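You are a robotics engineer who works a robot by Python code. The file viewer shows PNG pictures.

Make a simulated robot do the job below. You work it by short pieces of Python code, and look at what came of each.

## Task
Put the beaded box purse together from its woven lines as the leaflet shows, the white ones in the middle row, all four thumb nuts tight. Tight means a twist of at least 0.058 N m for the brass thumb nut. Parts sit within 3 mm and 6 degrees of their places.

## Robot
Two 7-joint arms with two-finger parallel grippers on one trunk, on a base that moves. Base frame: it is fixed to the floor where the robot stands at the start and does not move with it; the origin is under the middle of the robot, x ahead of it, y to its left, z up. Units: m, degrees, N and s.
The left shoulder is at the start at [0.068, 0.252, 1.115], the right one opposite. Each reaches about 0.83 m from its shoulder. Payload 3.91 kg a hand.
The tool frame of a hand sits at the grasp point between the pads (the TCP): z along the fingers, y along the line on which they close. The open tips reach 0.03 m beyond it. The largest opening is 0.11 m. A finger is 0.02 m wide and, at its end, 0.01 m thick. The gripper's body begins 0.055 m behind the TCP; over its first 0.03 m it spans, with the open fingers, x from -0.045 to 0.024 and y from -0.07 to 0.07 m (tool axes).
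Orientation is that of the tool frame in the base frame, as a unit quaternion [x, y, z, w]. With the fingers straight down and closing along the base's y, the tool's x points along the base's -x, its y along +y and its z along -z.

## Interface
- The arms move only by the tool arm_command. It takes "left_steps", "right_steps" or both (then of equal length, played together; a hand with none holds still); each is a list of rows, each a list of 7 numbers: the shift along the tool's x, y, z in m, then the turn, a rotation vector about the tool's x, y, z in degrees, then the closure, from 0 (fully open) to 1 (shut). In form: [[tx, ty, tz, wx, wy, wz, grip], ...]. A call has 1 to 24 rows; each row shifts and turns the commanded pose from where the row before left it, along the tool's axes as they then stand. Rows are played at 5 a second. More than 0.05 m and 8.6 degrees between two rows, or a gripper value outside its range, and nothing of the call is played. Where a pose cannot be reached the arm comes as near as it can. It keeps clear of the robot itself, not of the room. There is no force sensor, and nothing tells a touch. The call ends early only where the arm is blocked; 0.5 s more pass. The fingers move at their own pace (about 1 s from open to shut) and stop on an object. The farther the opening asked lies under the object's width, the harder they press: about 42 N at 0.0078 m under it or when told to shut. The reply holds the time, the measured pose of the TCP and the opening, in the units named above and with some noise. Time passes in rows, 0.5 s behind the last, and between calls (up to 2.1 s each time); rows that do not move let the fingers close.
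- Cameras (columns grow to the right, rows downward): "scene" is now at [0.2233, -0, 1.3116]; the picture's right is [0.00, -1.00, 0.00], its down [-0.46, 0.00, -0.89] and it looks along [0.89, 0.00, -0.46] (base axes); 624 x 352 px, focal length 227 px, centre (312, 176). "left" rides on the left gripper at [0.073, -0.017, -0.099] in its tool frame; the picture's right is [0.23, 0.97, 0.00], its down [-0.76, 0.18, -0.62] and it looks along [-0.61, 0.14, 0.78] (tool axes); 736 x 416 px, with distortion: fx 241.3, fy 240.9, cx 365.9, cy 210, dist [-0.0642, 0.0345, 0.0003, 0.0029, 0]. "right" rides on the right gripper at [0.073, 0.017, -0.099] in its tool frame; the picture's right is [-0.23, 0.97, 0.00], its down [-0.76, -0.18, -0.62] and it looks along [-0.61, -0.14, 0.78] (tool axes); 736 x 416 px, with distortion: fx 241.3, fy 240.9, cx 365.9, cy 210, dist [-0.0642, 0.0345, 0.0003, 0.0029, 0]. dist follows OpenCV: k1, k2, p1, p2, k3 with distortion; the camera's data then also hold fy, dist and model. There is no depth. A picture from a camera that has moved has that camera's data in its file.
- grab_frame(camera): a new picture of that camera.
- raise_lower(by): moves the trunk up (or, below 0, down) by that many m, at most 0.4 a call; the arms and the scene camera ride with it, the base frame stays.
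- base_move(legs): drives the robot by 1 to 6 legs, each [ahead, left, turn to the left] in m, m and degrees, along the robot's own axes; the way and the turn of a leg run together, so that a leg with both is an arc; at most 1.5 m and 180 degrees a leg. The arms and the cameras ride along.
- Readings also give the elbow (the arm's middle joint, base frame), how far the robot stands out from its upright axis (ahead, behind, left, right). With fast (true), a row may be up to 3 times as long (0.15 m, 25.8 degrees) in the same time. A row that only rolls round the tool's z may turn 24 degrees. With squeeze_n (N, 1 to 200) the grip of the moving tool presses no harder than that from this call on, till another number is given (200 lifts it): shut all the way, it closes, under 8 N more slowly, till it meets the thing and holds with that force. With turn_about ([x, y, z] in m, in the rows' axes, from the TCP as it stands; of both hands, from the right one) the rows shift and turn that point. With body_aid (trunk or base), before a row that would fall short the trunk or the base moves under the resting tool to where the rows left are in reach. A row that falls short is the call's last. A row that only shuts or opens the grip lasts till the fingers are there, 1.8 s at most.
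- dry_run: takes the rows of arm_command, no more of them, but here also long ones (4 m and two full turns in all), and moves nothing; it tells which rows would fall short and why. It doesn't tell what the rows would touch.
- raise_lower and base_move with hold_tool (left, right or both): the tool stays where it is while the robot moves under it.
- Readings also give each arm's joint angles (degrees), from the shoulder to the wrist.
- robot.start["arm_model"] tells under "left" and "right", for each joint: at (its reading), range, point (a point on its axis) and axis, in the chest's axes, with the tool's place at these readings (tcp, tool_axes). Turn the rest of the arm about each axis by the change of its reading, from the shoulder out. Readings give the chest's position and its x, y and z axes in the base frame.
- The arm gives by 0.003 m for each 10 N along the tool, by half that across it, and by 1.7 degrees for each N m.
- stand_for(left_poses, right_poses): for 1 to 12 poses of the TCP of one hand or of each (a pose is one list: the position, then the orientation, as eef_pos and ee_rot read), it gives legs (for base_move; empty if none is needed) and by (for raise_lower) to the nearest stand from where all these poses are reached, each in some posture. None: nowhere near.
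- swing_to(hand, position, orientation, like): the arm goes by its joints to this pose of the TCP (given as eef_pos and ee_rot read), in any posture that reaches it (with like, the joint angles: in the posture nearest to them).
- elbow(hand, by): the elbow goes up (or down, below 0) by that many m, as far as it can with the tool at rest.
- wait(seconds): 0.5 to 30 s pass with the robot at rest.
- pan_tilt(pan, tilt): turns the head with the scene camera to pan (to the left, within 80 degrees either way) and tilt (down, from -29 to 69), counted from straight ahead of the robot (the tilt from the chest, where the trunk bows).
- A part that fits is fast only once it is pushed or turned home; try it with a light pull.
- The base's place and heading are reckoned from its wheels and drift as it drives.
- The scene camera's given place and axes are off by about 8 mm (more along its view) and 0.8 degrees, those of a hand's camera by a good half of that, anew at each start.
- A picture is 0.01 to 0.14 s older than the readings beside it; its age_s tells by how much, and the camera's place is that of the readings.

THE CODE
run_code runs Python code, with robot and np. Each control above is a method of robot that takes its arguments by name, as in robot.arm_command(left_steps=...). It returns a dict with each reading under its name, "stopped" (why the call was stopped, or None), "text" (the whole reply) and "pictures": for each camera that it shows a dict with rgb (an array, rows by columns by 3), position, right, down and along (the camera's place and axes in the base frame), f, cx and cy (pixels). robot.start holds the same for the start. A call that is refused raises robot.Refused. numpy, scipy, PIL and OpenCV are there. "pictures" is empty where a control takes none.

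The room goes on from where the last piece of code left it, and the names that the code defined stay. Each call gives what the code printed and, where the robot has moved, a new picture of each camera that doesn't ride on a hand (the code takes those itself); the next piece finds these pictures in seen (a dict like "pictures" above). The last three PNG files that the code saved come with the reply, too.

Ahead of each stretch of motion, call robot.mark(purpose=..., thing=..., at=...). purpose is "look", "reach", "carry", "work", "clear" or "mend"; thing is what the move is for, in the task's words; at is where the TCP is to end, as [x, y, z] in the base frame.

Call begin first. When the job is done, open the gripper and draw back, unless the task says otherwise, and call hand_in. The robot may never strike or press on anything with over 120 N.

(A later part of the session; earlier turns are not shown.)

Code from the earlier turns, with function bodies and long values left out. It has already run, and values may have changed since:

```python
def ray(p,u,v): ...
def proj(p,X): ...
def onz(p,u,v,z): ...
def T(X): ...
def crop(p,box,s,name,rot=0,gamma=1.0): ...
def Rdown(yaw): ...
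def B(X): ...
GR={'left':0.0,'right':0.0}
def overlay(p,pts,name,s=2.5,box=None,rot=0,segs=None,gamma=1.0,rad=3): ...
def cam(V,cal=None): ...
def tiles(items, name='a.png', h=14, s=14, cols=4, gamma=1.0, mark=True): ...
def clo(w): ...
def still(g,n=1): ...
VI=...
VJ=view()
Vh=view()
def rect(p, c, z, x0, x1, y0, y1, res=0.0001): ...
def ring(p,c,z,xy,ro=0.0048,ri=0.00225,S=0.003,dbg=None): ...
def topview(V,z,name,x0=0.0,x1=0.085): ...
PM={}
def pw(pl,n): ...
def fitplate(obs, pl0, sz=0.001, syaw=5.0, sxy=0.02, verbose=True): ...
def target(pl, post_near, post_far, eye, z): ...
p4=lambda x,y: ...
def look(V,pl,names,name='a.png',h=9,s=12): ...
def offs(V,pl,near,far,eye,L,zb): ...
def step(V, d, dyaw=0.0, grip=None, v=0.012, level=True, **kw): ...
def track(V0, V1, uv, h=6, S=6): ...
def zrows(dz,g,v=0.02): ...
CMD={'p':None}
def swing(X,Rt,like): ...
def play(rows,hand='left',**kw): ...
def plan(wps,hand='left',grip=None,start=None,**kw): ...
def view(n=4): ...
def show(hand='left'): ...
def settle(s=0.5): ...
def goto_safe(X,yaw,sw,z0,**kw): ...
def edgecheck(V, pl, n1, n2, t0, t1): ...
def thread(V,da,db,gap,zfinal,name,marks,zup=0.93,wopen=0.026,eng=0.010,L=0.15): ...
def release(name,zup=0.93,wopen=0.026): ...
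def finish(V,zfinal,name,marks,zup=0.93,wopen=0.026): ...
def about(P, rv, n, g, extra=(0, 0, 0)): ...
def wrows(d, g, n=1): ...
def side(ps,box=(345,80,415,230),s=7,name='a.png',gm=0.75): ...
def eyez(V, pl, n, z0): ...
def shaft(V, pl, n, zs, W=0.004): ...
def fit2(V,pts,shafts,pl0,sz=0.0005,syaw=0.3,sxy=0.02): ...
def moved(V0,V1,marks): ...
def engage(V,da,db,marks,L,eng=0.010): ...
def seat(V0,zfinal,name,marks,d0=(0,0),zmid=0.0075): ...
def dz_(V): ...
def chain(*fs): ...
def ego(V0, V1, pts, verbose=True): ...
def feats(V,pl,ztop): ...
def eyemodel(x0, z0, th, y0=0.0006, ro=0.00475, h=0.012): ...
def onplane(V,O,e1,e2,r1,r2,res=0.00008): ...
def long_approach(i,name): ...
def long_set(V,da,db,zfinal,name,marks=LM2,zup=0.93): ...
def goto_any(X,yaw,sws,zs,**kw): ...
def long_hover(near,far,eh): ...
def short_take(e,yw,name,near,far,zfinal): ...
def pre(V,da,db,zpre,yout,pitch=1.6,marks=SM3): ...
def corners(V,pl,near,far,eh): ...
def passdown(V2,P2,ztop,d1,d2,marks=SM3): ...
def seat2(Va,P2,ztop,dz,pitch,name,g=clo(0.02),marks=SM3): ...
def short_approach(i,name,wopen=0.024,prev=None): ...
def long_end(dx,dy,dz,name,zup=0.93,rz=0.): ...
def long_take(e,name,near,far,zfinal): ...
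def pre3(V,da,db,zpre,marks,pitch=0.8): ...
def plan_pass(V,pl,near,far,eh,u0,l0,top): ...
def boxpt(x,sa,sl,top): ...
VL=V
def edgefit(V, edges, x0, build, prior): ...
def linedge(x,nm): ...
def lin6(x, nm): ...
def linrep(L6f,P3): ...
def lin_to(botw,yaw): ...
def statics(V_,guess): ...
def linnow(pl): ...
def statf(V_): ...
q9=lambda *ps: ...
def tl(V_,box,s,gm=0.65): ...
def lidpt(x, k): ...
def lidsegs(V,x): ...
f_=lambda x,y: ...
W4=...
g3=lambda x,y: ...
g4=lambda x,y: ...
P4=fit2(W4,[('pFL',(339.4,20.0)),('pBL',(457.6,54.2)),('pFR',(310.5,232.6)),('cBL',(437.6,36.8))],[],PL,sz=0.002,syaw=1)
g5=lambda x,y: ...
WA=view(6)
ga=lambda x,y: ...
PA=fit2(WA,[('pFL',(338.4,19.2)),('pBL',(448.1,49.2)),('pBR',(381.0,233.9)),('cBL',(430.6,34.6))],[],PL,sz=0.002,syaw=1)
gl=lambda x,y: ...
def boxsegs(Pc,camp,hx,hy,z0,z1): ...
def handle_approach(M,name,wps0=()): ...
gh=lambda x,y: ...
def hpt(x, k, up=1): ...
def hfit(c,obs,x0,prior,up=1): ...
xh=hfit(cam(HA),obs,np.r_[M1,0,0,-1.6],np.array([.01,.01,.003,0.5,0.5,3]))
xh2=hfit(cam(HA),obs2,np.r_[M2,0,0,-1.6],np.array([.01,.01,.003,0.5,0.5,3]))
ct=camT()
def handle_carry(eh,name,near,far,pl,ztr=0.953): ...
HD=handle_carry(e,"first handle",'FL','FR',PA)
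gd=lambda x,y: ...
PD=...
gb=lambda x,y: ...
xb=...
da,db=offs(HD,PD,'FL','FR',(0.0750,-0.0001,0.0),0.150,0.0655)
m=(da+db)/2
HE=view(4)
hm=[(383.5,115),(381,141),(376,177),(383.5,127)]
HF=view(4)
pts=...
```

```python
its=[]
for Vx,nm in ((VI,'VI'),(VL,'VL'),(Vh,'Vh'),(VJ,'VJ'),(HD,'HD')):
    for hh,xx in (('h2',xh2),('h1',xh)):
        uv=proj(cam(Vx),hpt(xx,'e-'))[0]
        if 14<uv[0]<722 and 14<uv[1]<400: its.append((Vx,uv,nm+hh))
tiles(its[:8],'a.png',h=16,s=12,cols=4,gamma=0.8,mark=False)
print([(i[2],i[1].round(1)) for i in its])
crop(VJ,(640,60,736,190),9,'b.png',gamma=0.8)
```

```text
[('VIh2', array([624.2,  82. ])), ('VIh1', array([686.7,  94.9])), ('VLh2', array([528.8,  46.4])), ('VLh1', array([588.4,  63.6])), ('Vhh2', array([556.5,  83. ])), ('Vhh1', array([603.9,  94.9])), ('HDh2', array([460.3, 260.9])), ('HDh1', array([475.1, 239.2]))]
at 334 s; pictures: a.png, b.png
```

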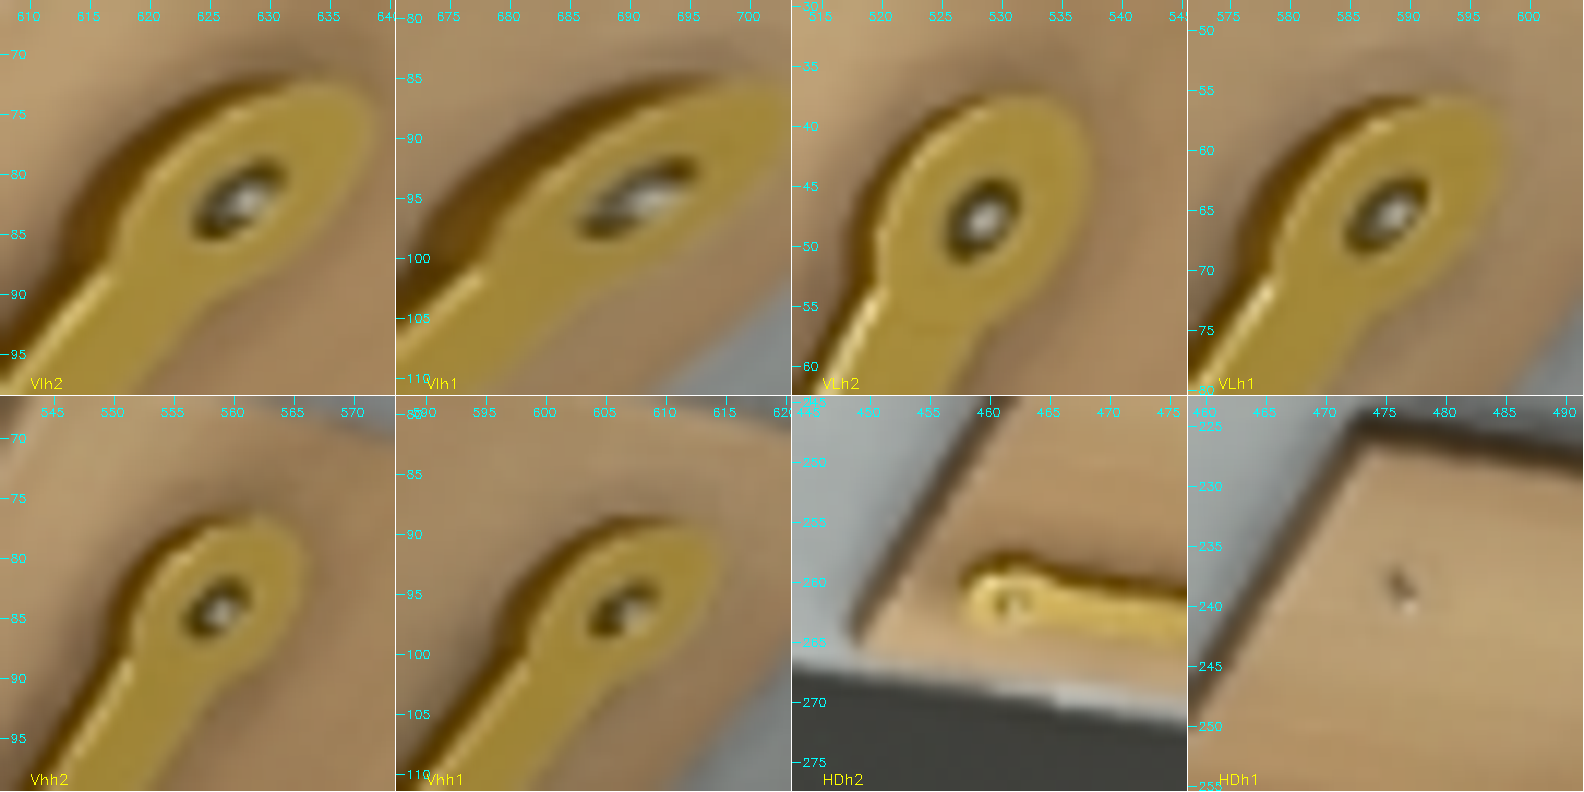

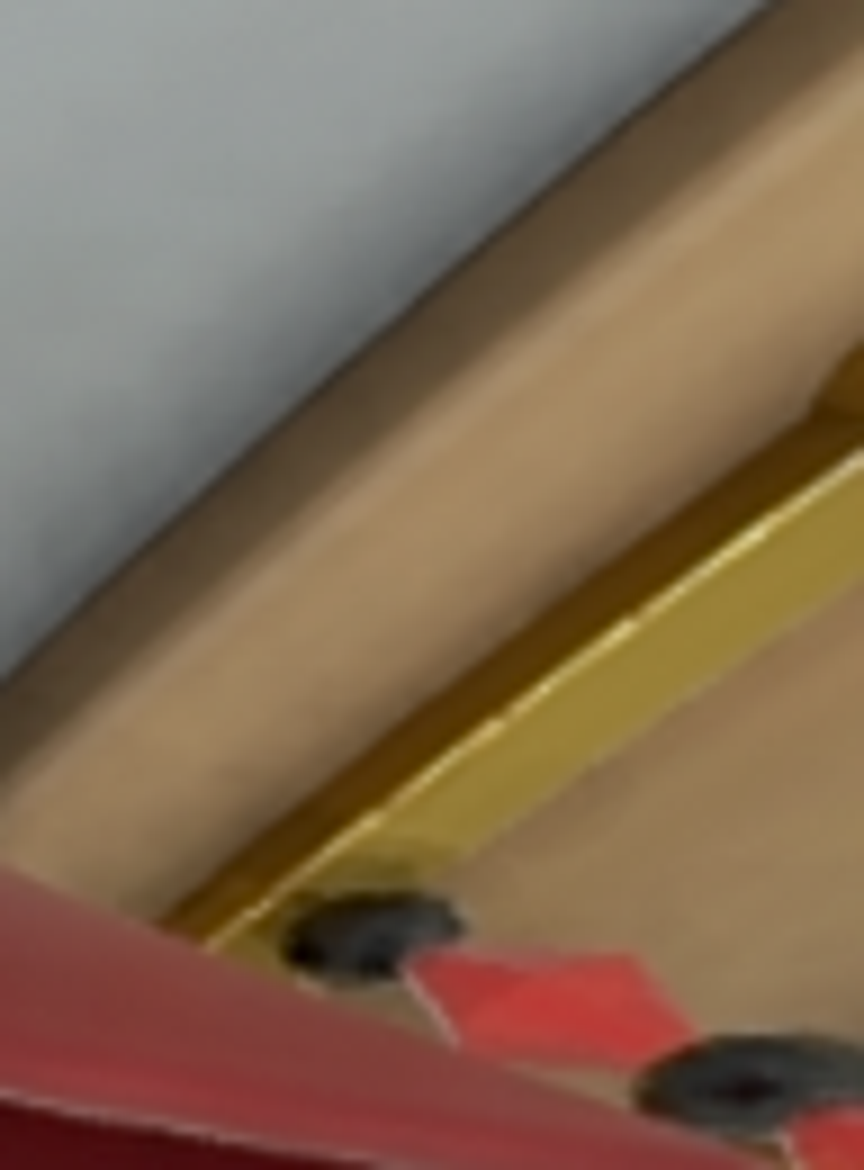

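```python
gj=lambda x,y:(640+x/9-0.5,60+y/9-0.5);c=cam(VJ)
T=onz(c,*gj(625,628),0.789);o,r=ray(c,*gj(560,590));Pb=o+r*(T[1]-o[1])/r[1];print('bar top edge',T,'bottom edge',Pb)
o,r=ray(c,*gj(450,674));Pb=o+r*(T[1]-o[1])/r[1];print(Pb)
# BL eye: centre of its top ring against the post tip, in the same picture
for Vx,pl in ((HD,PD),(WA,PA),(W4,P4)):
    c=cam(Vx);P=pw(pl,'pBL')
    print([(round(z,4),((ring(Vx,c,z,P[:2],S=0.002)-np.r_[P[:2],0,0])*1e3).round(2).tolist()) for z in (0.853,0.855,0.857)],pl[2])
print(PM)
```

```text
bar top edge [0.7965 0.1643 0.789 ] bottom edge [0.7953 0.1643 0.785 ]
[0.8003 0.1643 0.7849]
[(0.853, [1.14, -0.05, 5.14, 2.26]), (0.855, [0.33, -0.01, 5.15, 2.22]), (0.857, [-0.64, 0.04, 5.03, 2.2])] 0.7832335454669725
[(0.853, [0.91, 0.11, 4.98, 2.35]), (0.855, [0.36, 0.14, 4.92, 2.33]), (0.857, [-0.19, 0.17, 4.86, 2.31])] 0.7828216624400232
[(0.853, [1.19, 0.0, 5.02, 2.37]), (0.855, [0.57, 0.03, 4.97, 2.34]), (0.857, [-0.05, 0.06, 4.91, 2.3])] 0.7831605245712632
{'pBL': array([0.032 , 0.075 , 0.0835]), 'fBL': array([0.032, 0.075, 0.   ]), 'cBL': array([0.039, 0.082, 0.   ]), 'pBR': array([ 0.032 , -0.075 ,  0.0835]), 'fBR': array([ 0.032, -0.075,  0.   ]), 'cBR': array([ 0.039, -0.082,  0.   ]), 'pFL': array([-0.032 ,  0.075 ,  0.0835]), 'fFL': array([-0.032,  0.075,  0.   ]), 'cFL': array([-0.039,  0.082,  0.   ]), 'pFR': array([-0.032 , -0.075 ,  0.0835]), 'fFR': array([-0.032, -0.075,  0.   ]), 'cFR': array([-0.039, -0.082,  0.   ])}
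at 334 s; pictures: none, as the robot has not moved
```

```python
robot.mark(purpose="clear",thing="first handle",at=list(B([0.5966,0.3583,0.972])))
g1=clo(0.028)
rows=[[0,0,-0.0035,0,0,0,1.0],[0,0,0,0,0,0,g1]]+zrows(-0.050,g1,v=0.022)
d=robot.dry_run(left_steps=rows);print(d['text'][:200])
if 'every row is in reach' in d['text']:
    play(rows,squeeze_n=200);show();HG=view(6);crop(HG,(280,0,520,270),4.5,'a.png')
```

```text
every row is in reach
t 336.1 cmd [0.5966 0.3583 0.9719] -92.72 | read-cmd mm [-0.5 -1.7  0.4] deg [ 0.   -0.   -0.28] w 0.0282 q [4, 142, -119, 122, 55, 51, -23] clear 0.154 0.109
at 336 s; pictures: scene, a.png
```

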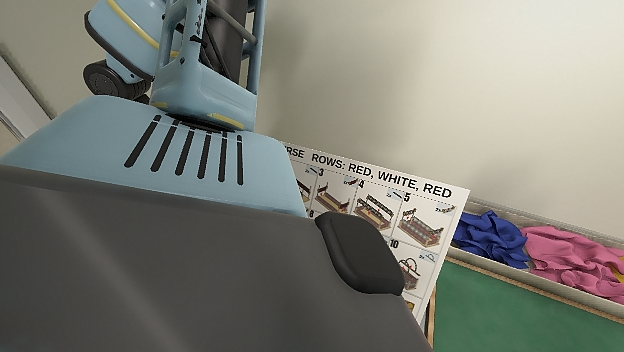

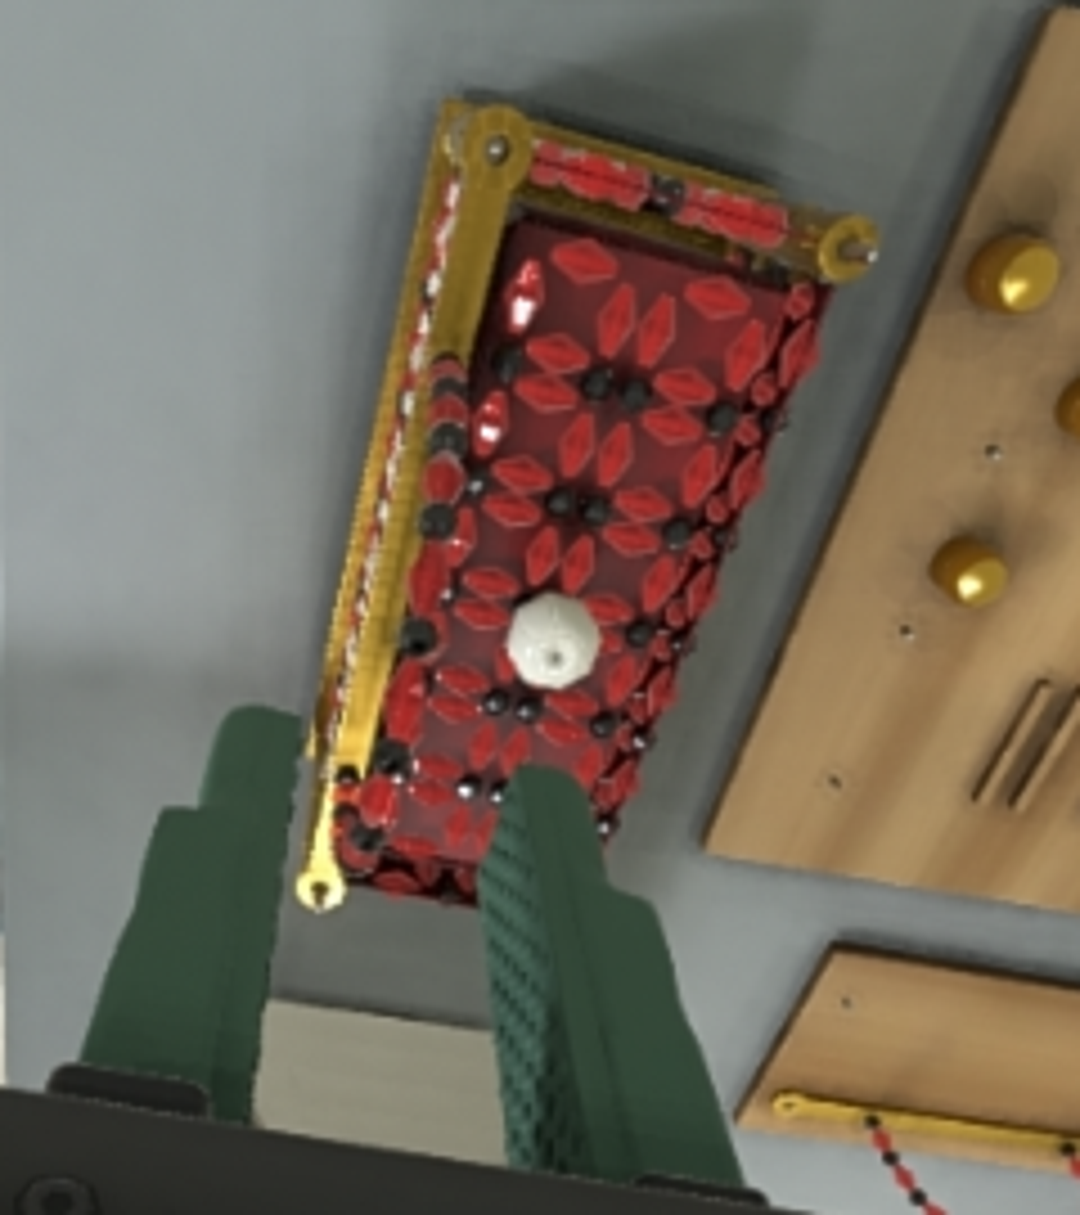

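```python
HY=178.6
HA2=handle_approach(xh2[:3]+[0.001,0,0],"second handle, by the top of its arch",[([0.645,0.357,0.970],Rdown(262)),([0.75,0.31,0.938],Rdown(225))])
c=cam(HA2)
overlay(HA2,[proj(c,hpt(xh2,k))[0] for k in ['e+','e-']+list(range(11))],'a.png',box=(220,0,580,280),s=4)
```

```text
t 339.3 cmd [0.8569 0.1658 0.902 ] 178.60 | read-cmd mm [-1.  -0.9 -0.5] deg [ 0.22  0.05 -0.2 ] w 0.0282 q [0, 144, -62, 102, 18, 35, -32] clear 0.089 0.014
at 339 s; pictures: scene, a.png
```

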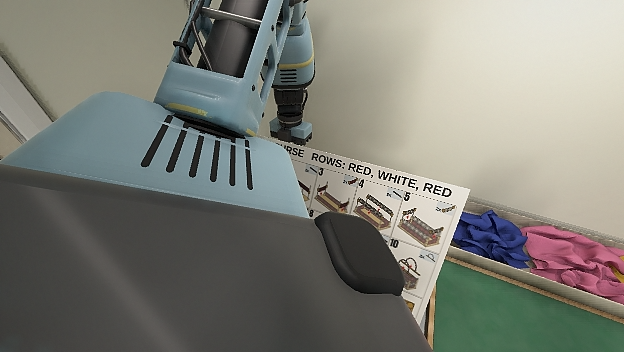

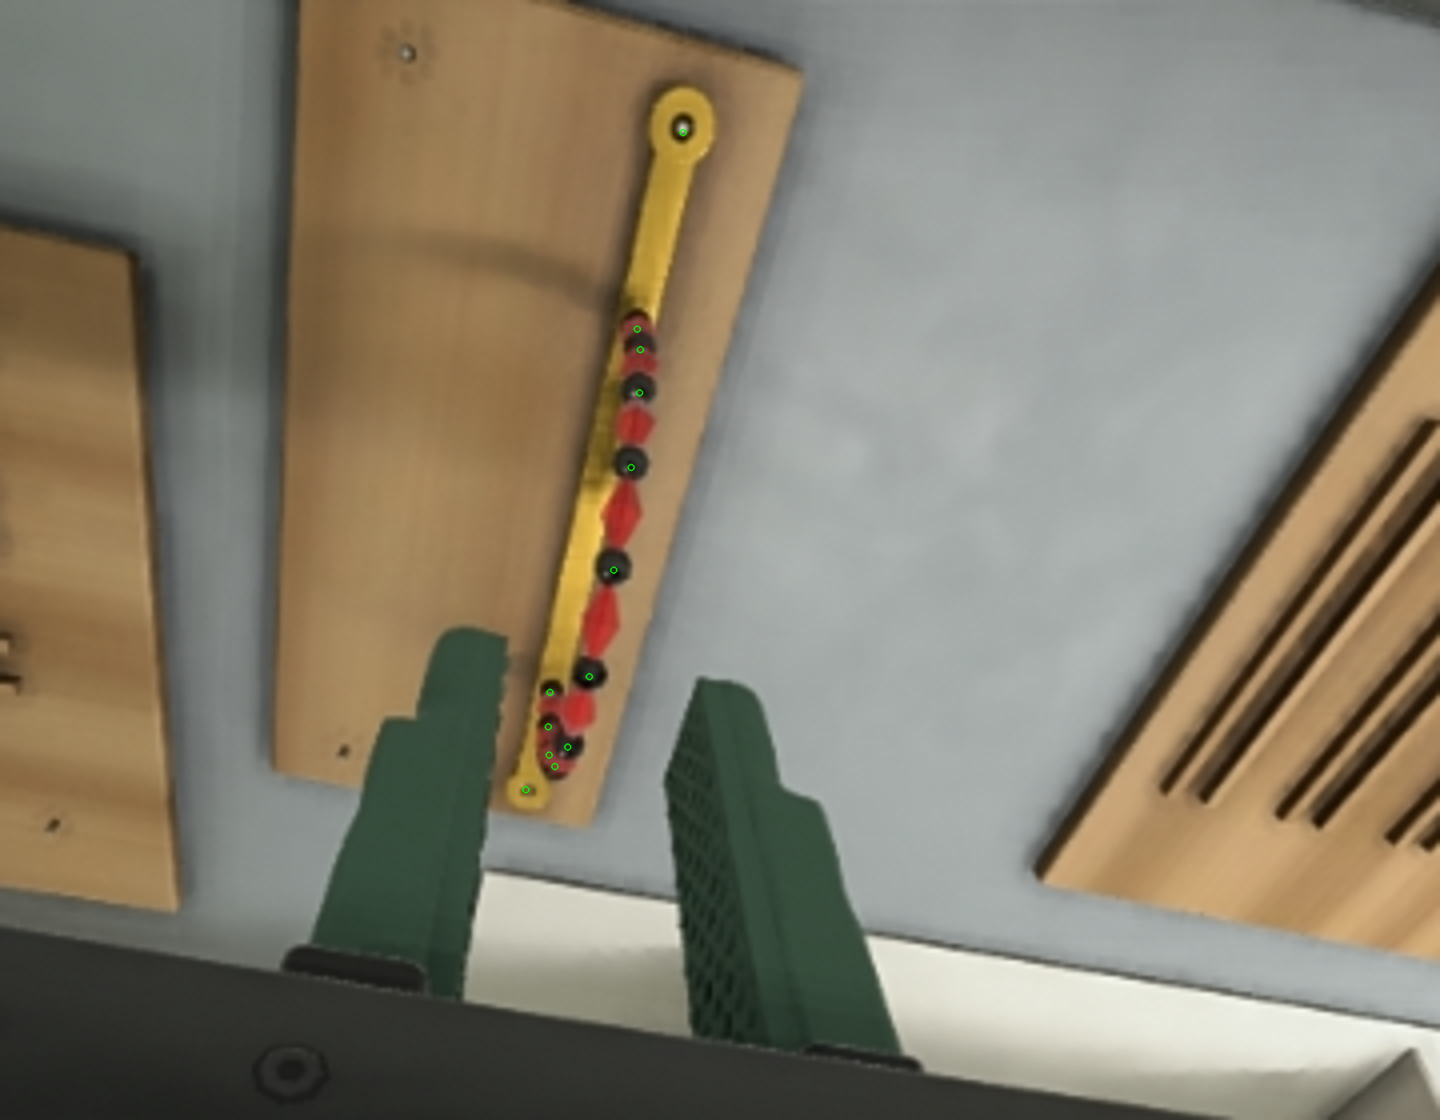

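```python
obs=[('e+',gh(682,127)),('e-',gh(528,790)),(2,gh(638,389)),(3,gh(631,463)),(4,gh(613,566)),(5,gh(590,673)),(6,gh(568,746))]
xh2=hfit(cam(HA2),obs,xh2,np.array([.01,.01,.003,0.5,0.5,3]))
Xg=np.array([xh2[0],xh2[1]-0.0002,0.852])
play(plan([(Xg,Rdown(180+xh2[5]))],v=0.018)+still(GR['left']));show();HB2=view(6)
e=ring(HB2,ct,0.063,(0.075,0.0),ro=0.0059,ri=0.0021,S=0.003);print(e*1e3)
if abs(e[1])<0.0008 and abs(e[0]-0.075)<0.002:
    play([[0,0,0,0,0,0,1.0]],squeeze_n=25);show();HC2=view(6)
    e=ring(HC2,ct,0.063,(0.075,0.0),ro=0.0059,ri=0.0021,S=0.003);print(e*1e3)
    side([HB2,HC2],box=(300,0,440,290),s=4,name='a.png',gm=0.9)
```

```text
handle [857.57 165.82 789.39   0.1   -0.19  -1.03] sd [0.18 0.21 0.48 0.2  0.17 0.16] [[-0.1, 0.1], [-0.0, -0.0], [0.2, -0.2], [-0.1, 0.0], [0.1, 0.1], [-0.1, 0.2], [0.1, -0.2]]
t 340.4 cmd [0.8576 0.1656 0.852 ] 178.97 | read-cmd mm [-2.3 -1.6 -0.6] deg [ 0.11  0.03 -0.1 ] w 0.0282 q [-4, 138, -57, 101, 18, 29, -31] clear 0.063 0.013
[74.6828 -0.789   5.8999  2.0827]
t 342.1 cmd [0.8576 0.1656 0.852 ] 178.97 | read-cmd mm [-2.3 -2.2 -0.7] deg [ 0.11  0.03 -0.1 ] w 0.005 q [-4, 138, -57, 101, 18, 29, -32] clear 0.062 0.014
[75.3757 -1.1232  5.9064  2.0479]
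at 342 s; pictures: scene, a.png
```

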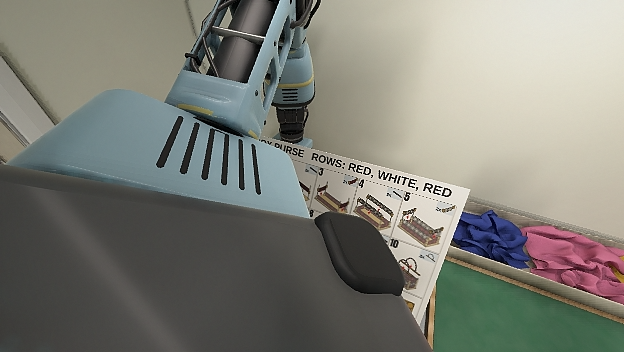

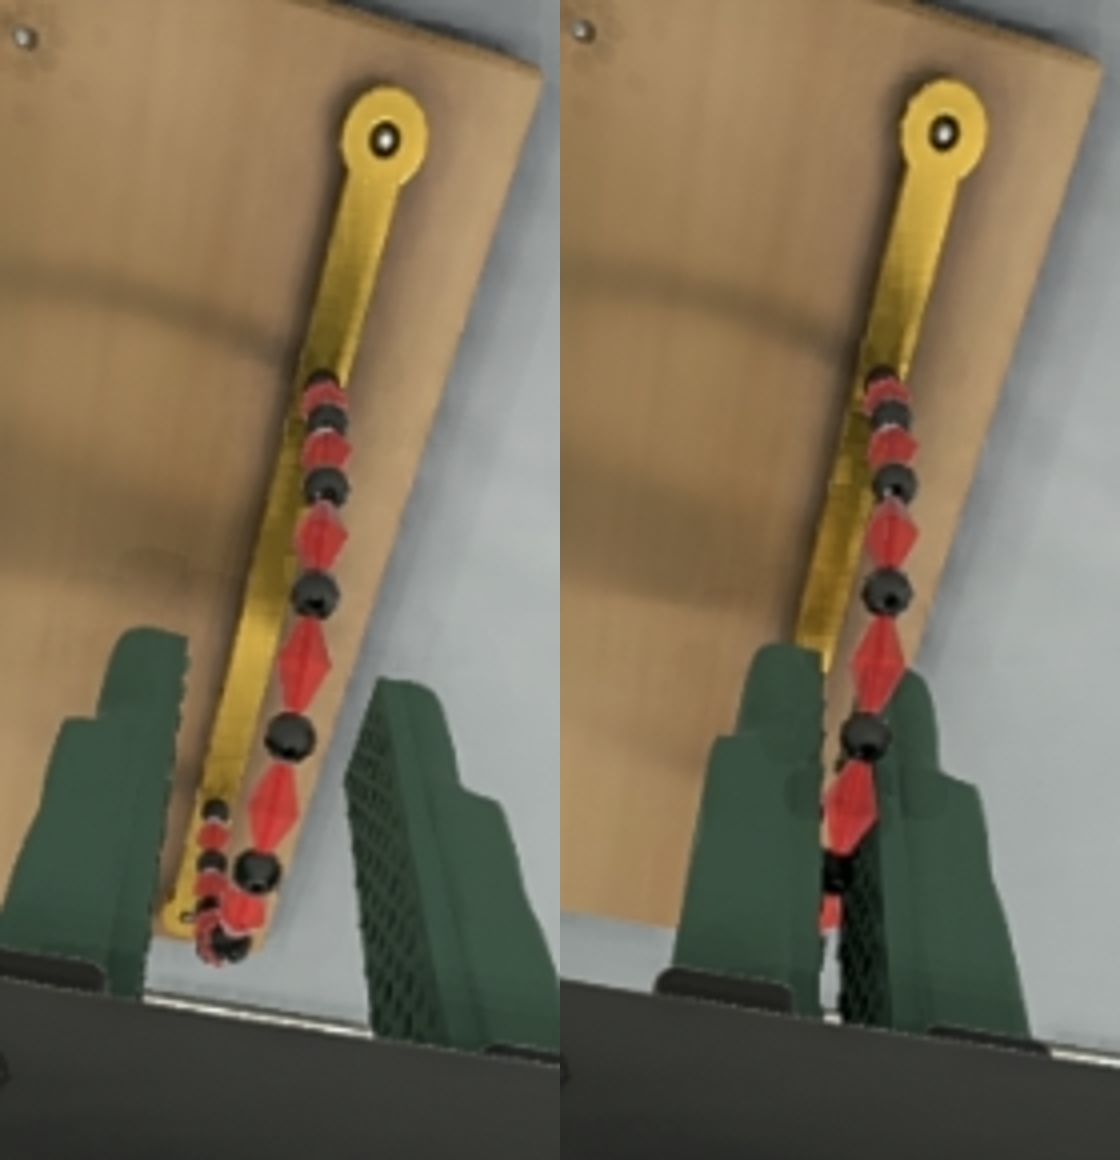

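```python
def handle_carry2(eh,name,near,far,pl,ztr=0.950):
    c=CMD['p'][0].copy();Rc=CMD['p'][1]
    Xt,yw=target(pl,near,far,eh[:2],0.939)
    robot.mark(purpose="carry",thing=name+", onto its two posts",at=list(B([Xt[0],Xt[1],0.922])))
    wps=[(c+[0,0,0.022],Rc),(c+[-0.006,0.02,0.055],Rc),([0.805,0.275,0.935],Rdown(200)),([0.755,0.33,0.947],Rdown(238)),([0.705,0.353,ztr],Rdown(yw)),([Xt[0]+0.004,Xt[1],ztr],Rdown(yw))]
    rows=plan(wps+[(Xt+[0,0,0.007],Rdown(yw))],v=0.026,w=7.5,blend=0.012)+[[0,0,0.0045,0,0,0,1.0],[0,0,0.0025,0,0,0,1.0]]+still(1.0,2)
    print(len(rows))
    d=robot.dry_run(left_steps=rows[:24])
    if 'every row is in reach' not in d['text']: print(d['text']);raise RuntimeError('reach')
    play(rows);show();V=view(6);return V
HD2=handle_carry2((0.0752,-0.0004),"second handle",'BL','BR',PD)
crop(HD2,(220,0,520,290),4,'a.png')
```

```text
22
t 346.6 cmd [0.6609 0.355  0.939 ] -92.72 | read-cmd mm [-0.6 -1.5  1.4] deg [-0.03  0.16 -0.28] w 0.005 q [11, 141, -108, 116, 45, 41, -4] clear 0.125 0.114
at 347 s; pictures: scene, a.png
```

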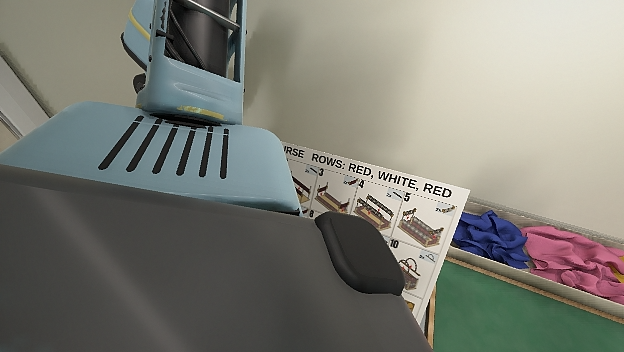

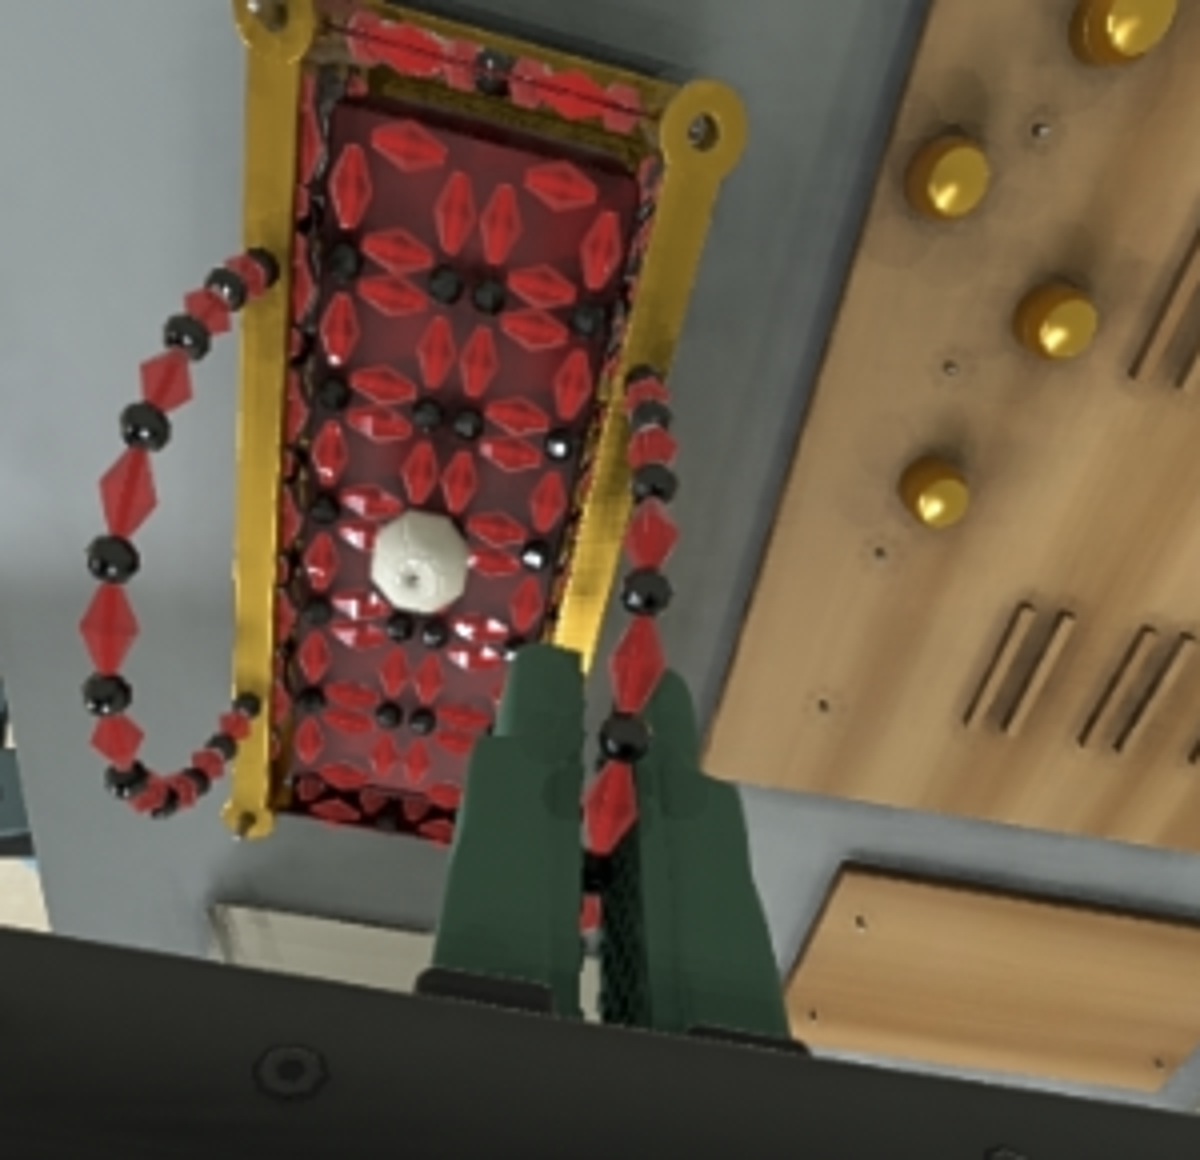

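```python
ge=lambda x,y:(220+x/4-0.5,y/4-0.5)
tiles([(HD2,ge(697,133),'pBL'),(HD2,ge(253,8),'pFL'),(HD2,ge(243,832),'pFR'),(HD2,ge(585,620),'bar'),(HD2,ge(655,484),'b2'),(HD2,ge(646,592),'b3'),(HD2,ge(625,736),'b4'),(HD,ge(585,620),'bar h1')],'a.png',h=13,s=14,cols=4,gamma=0.8)
e=ring(HD2,ct,0.063,(0.075,-0.001),ro=0.0059,ri=0.0021,S=0.002);print(e*1e3)
```

```text
[75.3369 -1.2302  6.0823  2.0644]
at 347 s; pictures: a.png
```

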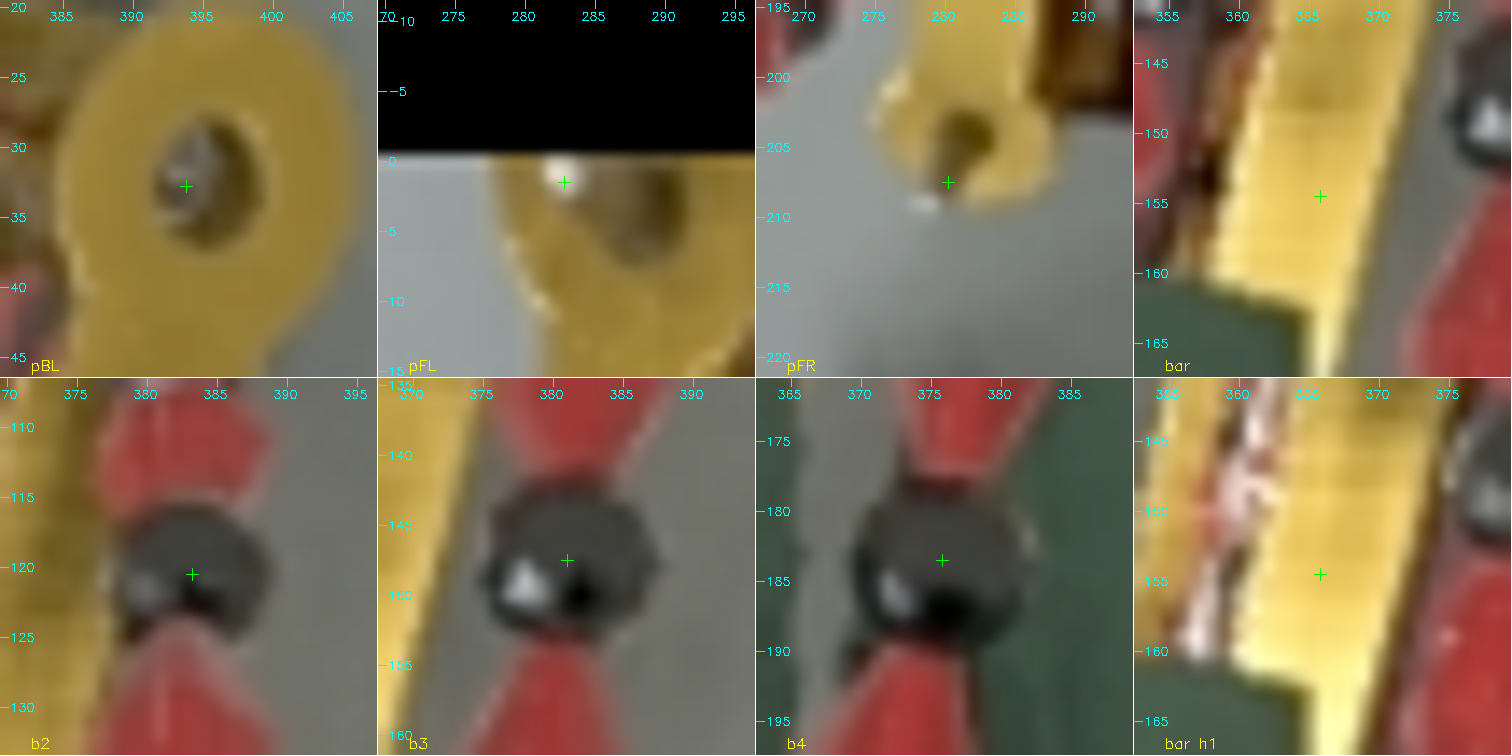

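```python
PE=fit2(HD2,[('pBL',(393.3,32.2)),('pFL',(282.4,0.8)),('pFR',(278.6,209.0))],[],PD,sz=0.002,syaw=0.3)
da,db=offs(HD2,PE,'BL','BR',(0.07534,-0.00123,0.0),0.150,0.067)
c=cam(HD2)
print(onz(ct,393.3,32.2,0.0725)*1e3)
```

```text
plate [ 0.6272  0.3571  0.7832 -2.7646] sd [0.32 0.26 0.77 0.18] {'pBL': [-0.1, -0.1], 'pFL': [0.1, 0.1], 'pFR': [-0.0, 0.1]}
post - eye (tool mm): near [ 0.18 -0.41  5.35] far [ 0.18 -0.52  5.35] tilt [-0.  0.]
[75.4693 -1.5582 72.5   ]
at 347 s; pictures: none, as the robot has not moved
```

```python
m=(da+db)/2
play([[float(m[0]),float(m[1]),0.0008,0,0,float(np.degrees((da[1]-db[1])/0.15)),1.0]]+zrows(m[2]+0.0055-0.0008,1.0,0.0035)+still(1.0));show();HE2=view(4)
e2=ring(HE2,ct,0.063,(0.075,-0.001),ro=0.0059,ri=0.0021,S=0.002);print(e2*1e3)
mv=moved(HD2,HE2,hm)
pts2=[(282.4,4,0.8667),(278.6,209,0.8667),(342.5,17.5,0.853),(305,65,0.854),(331,70.5,0.854),(341.5,73.5,0.854),(302,98,0.854),(326.5,103.5,0.854),(336,105.5,0.854),(324,140,0.872),(479.5,32,0.79),(457,91.5,0.79),(439.5,137.5,0.79),(425.5,176,0.79),(255.5,106,0.9137)]
ego(HD2,HE2,pts2)
side([HD2,HE2],box=(330,0,470,260),s=4.5,name='a.png',gm=0.9)
```

```text
t 348.1 cmd [0.6604 0.3552 0.9282] -92.76 | read-cmd mm [-1.2 -0.8  1.3] deg [-0.03  0.16  0.02] w 0.005 q [12, 140, -108, 116, 46, 39, -5] clear 0.121 0.113
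[75.1037  0.0918  6.0014  2.1089]
marks moved [[1.62, 0.62], [0.62, 0.25], [0.12, -0.12], [0.88, 0.38]]
hand - cmd change: mm [-1.5   1.04  0.67] deg [-0.12 -0.04  0.1 ] n 14 rms px 0.20
at 348 s; pictures: scene, a.png
```

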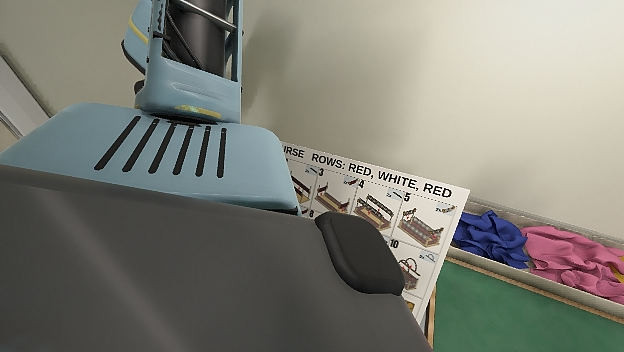

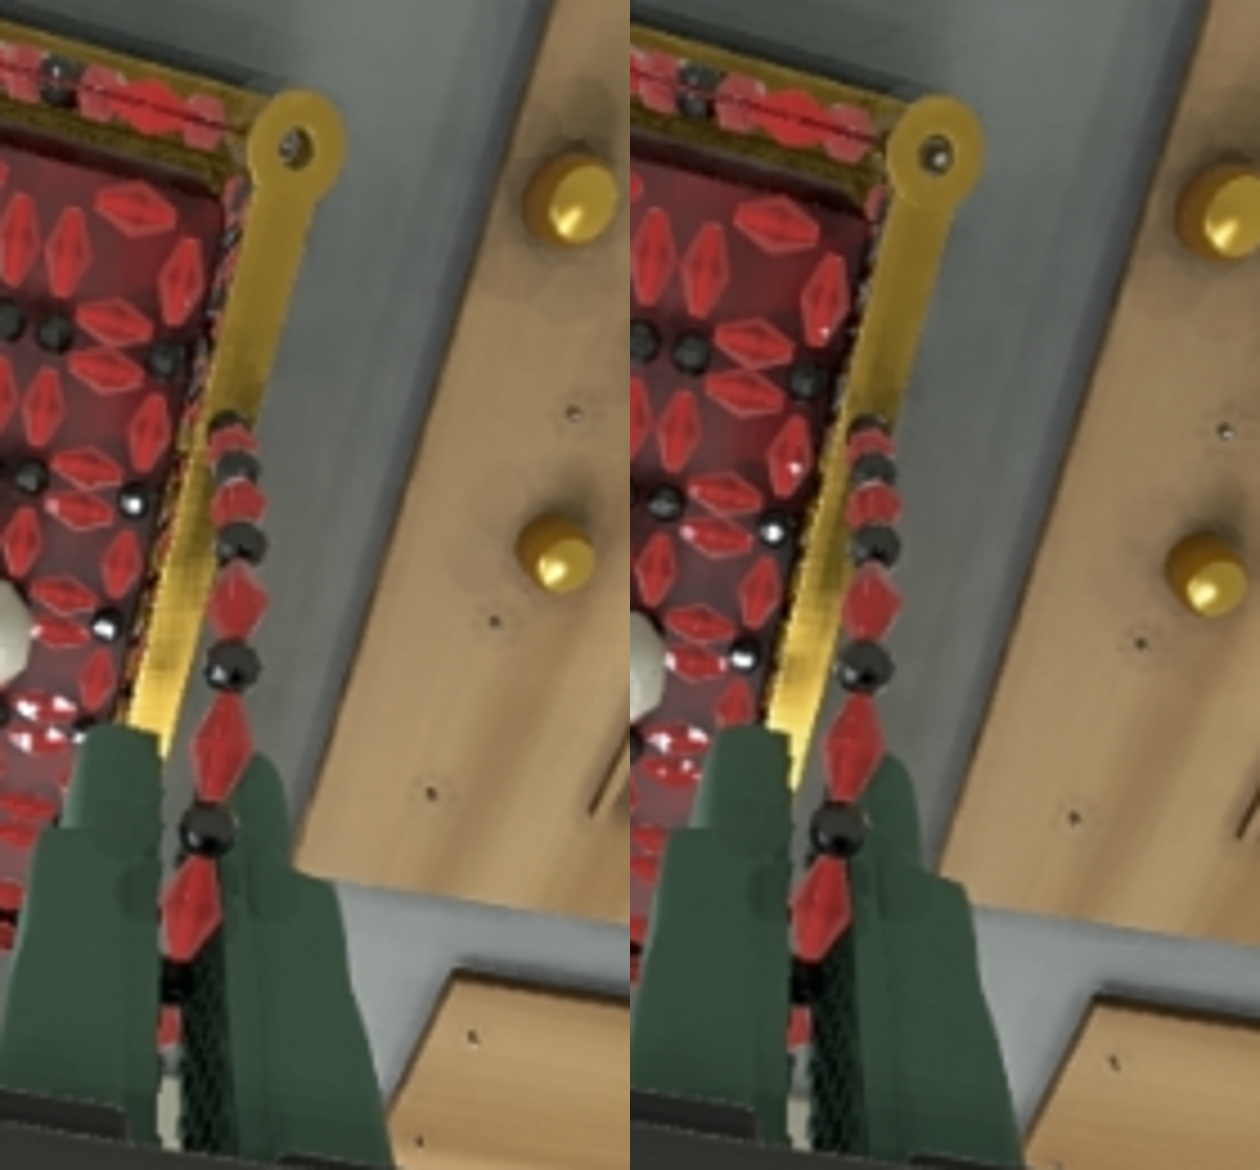

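```python
play(wrows([0.0008,-0.0005,-0.008],1.0,3)+still(1.0));show();HF2=view(4)
e2=ring(HF2,ct,0.063,(0.075,0.0),ro=0.0059,ri=0.0021,S=0.002);print(e2*1e3)
mv=moved(HE2,HF2,hm)
ego(HD2,HF2,pts2)
side([HE2,HF2],box=(330,0,470,260),s=4.5,name='a.png',gm=0.9)
```

```text
t 349.0 cmd [0.6612 0.3547 0.9202] -92.76 | read-cmd mm [-1.8 -1.8  0.2] deg [ 0.22  0.13 -0.13] w 0.005 q [12, 139, -107, 116, 46, 38, -5] clear 0.116 0.115
[75.1567 -0.4468  6.0554  2.1594]
marks moved [[-0.12, -0.38], [-0.38, -0.25], [0.0, 0.0], [-0.25, -0.12]]
hand - cmd change: mm [-0.88  0.52  1.35] deg [-0.07 -0.11  0.14] n 11 rms px 0.24
at 349 s; pictures: scene, a.png
```

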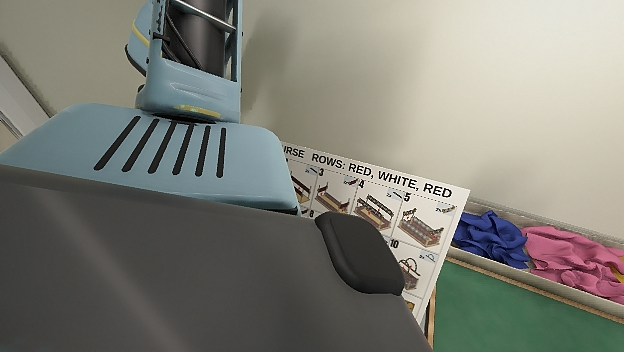

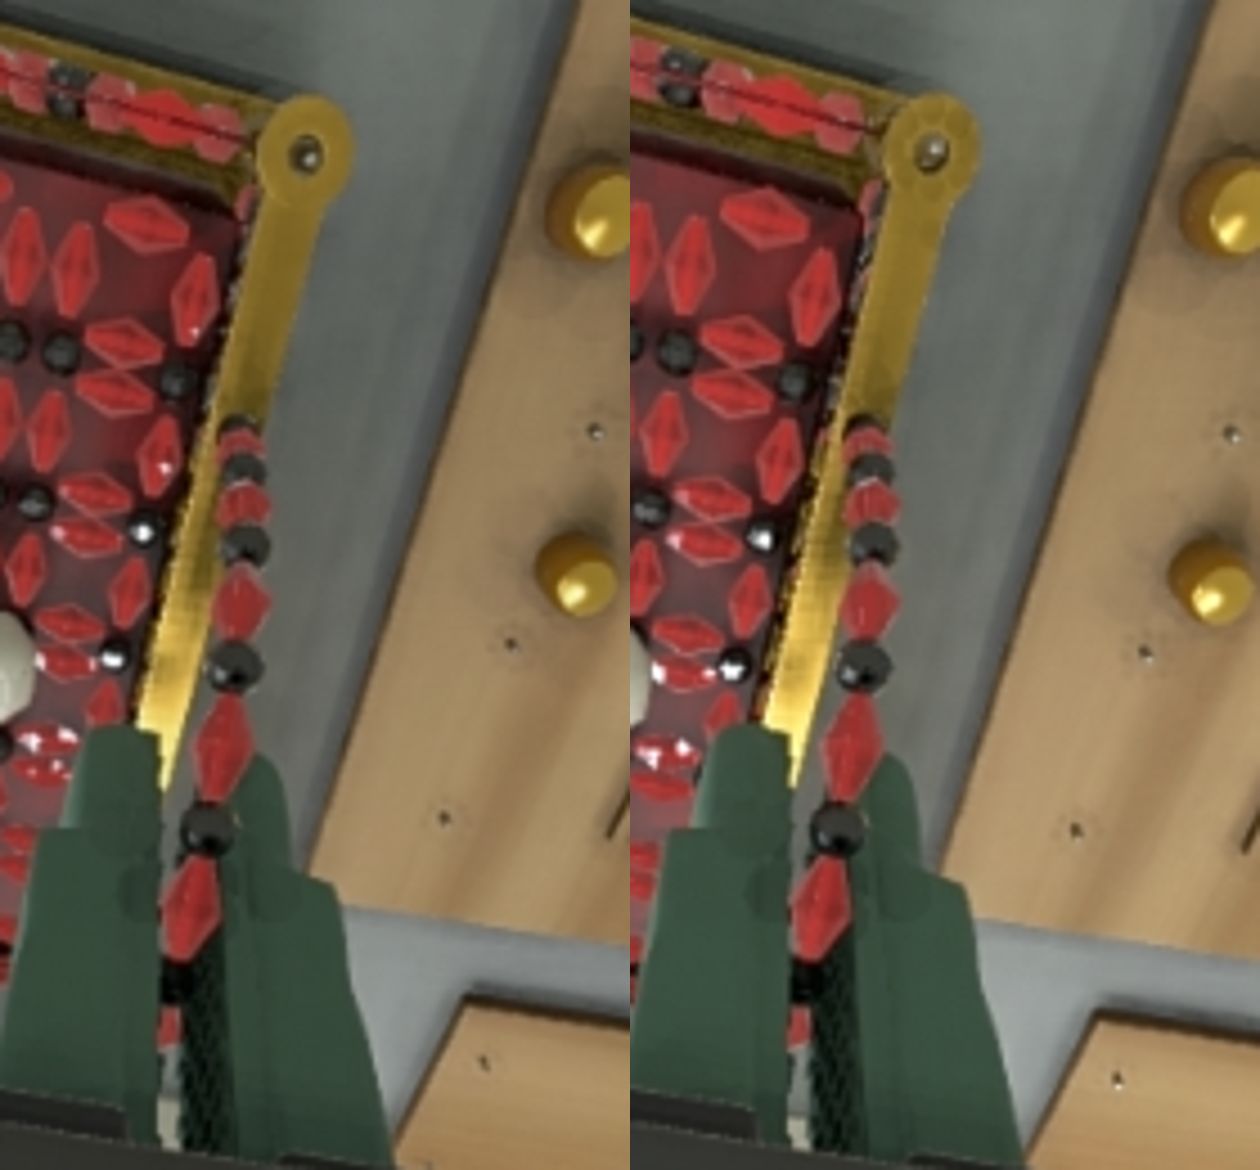

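```python
robot.mark(purpose="clear",thing="second handle",at=list(B([0.6612,0.3547,0.970])))
g1=clo(0.028)
rows=[[0,0,0,0,0,0,g1]]+zrows(-0.0495,g1,v=0.022)
d=robot.dry_run(left_steps=rows);print(d['text'][:200])
if 'every row is in reach' in d['text']:
    play(rows,squeeze_n=200);show();HG2=view(8);crop(HG2,(240,0,600,270),4,'a.png')
```

```text
every row is in reach
t 350.6 cmd [0.6612 0.3547 0.9697] -92.76 | read-cmd mm [-1.7 -0.9 -0.4] deg [ 0.22  0.13 -0.13] w 0.0282 q [10, 145, -110, 116, 43, 46, -3] clear 0.144 0.115
at 351 s; pictures: scene, a.png
```

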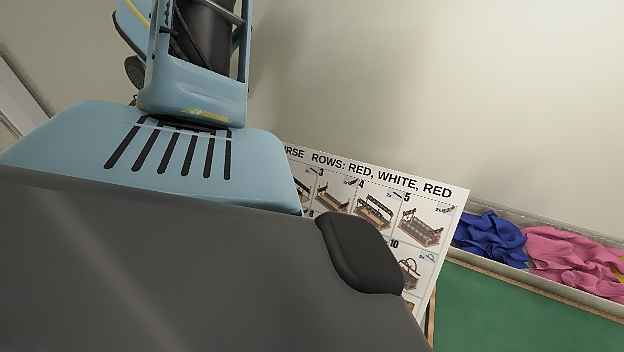

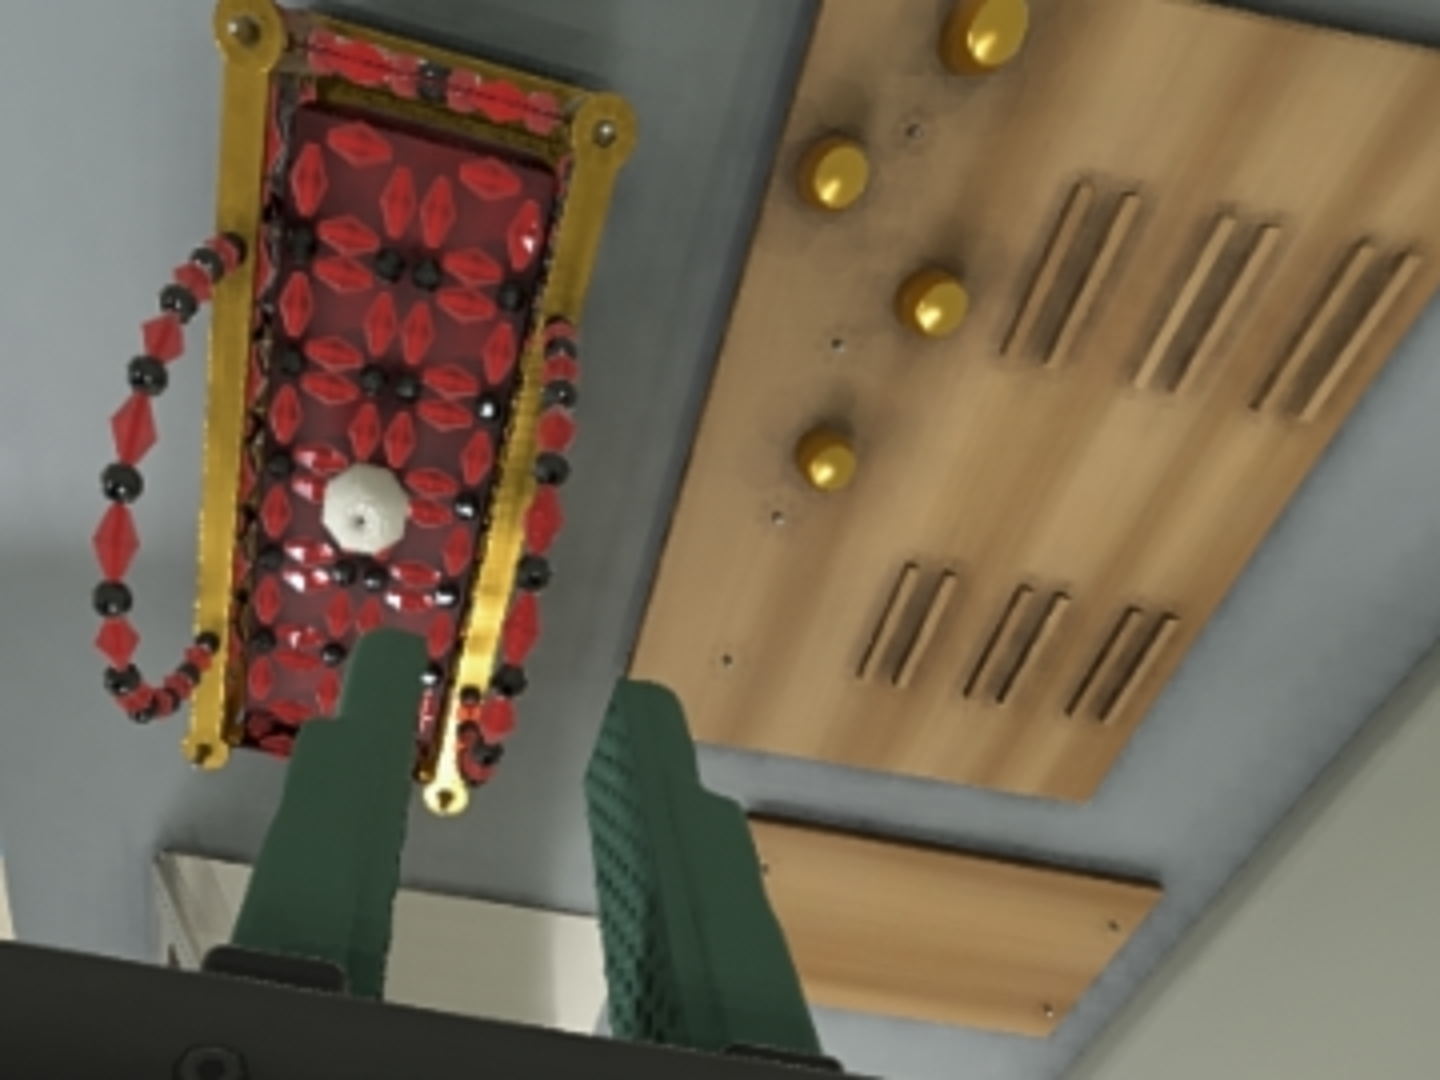

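```python
NU=np.array([(0.7479,0.3669),(0.7595,0.4105),(0.7262,0.4327),(0.7513,0.4635)])
its=[]
for k in ['VN1','VN2','VN3','VN4','VN5','VN6','VN7','W9','HF2','V0']:
    Vx=globals()[k];c=cam(Vx)
    for i,n in enumerate(NU):
        P=np.r_[n,0.793];d=P-c['position']
        if d@c['along']>0.02:
            uv=proj(c,P)[0]
            if 20<uv[0]<716 and 15<uv[1]<260: its.append((np.linalg.norm(d),Vx,uv,k+' n%d'%i,np.degrees(np.arccos(-d[2]/np.linalg.norm(d)))))
its.sort(key=lambda t:t[0])
for t in its: print(t[3],round(t[0],3),t[2].round(),round(t[4]))
tiles([(t[1],t[2],t[3]) for t in its[:12]],'a.png',h=22,s=9,cols=4,gamma=0.8,mark=False)
```

```text
VN6 n3 0.181 [318.  75.] 13
VN7 n3 0.191 [259.  61.] 22
VN1 n0 0.191 [254.  54.] 22
VN6 n2 0.194 [279. 113.] 24
VN6 n1 0.197 [321. 151.] 26
V0 n2 0.203 [540.  71.] 33
VN7 n1 0.204 [272. 141.] 30
VN7 n2 0.207 [225. 103.] 32
VN6 n0 0.22 [303. 193.] 37
W9 n2 0.222 [523.  62.] 30
V0 n1 0.224 [563. 117.] 40
V0 n0 0.226 [514. 168.] 41
VN7 n0 0.228 [260. 185.] 39
VN2 n2 0.237 [479.  53.] 22
HF2 n2 0.241 [465.  45.] 19
W9 n1 0.241 [546. 104.] 37
W9 n0 0.243 [503. 153.] 37
VN2 n1 0.252 [504.  92.] 29
VN3 n2 0.253 [469.  49.] 20
VN2 n0 0.254 [469. 138.] 30
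HF2 n1 0.255 [491.  83.] 26
HF2 n0 0.257 [458. 130.] 27
VN4 n2 0.266 [550.  71.] 34
VN3 n1 0.267 [493.  85.] 27
VN5 n2 0.269 [547.  71.] 34
VN3 n0 0.269 [461. 130.] 28
VN4 n3 0.283 [613.  27.] 39
VN5 n3 0.285 [607.  29.] 39
VN4 n0 0.287 [528. 150.] 40
VN4 n1 0.287 [568. 107.] 40
VN5 n0 0.29 [525. 150.] 40
VN5 n1 0.29 [565. 107.] 40
at 351 s; pictures: a.png
```

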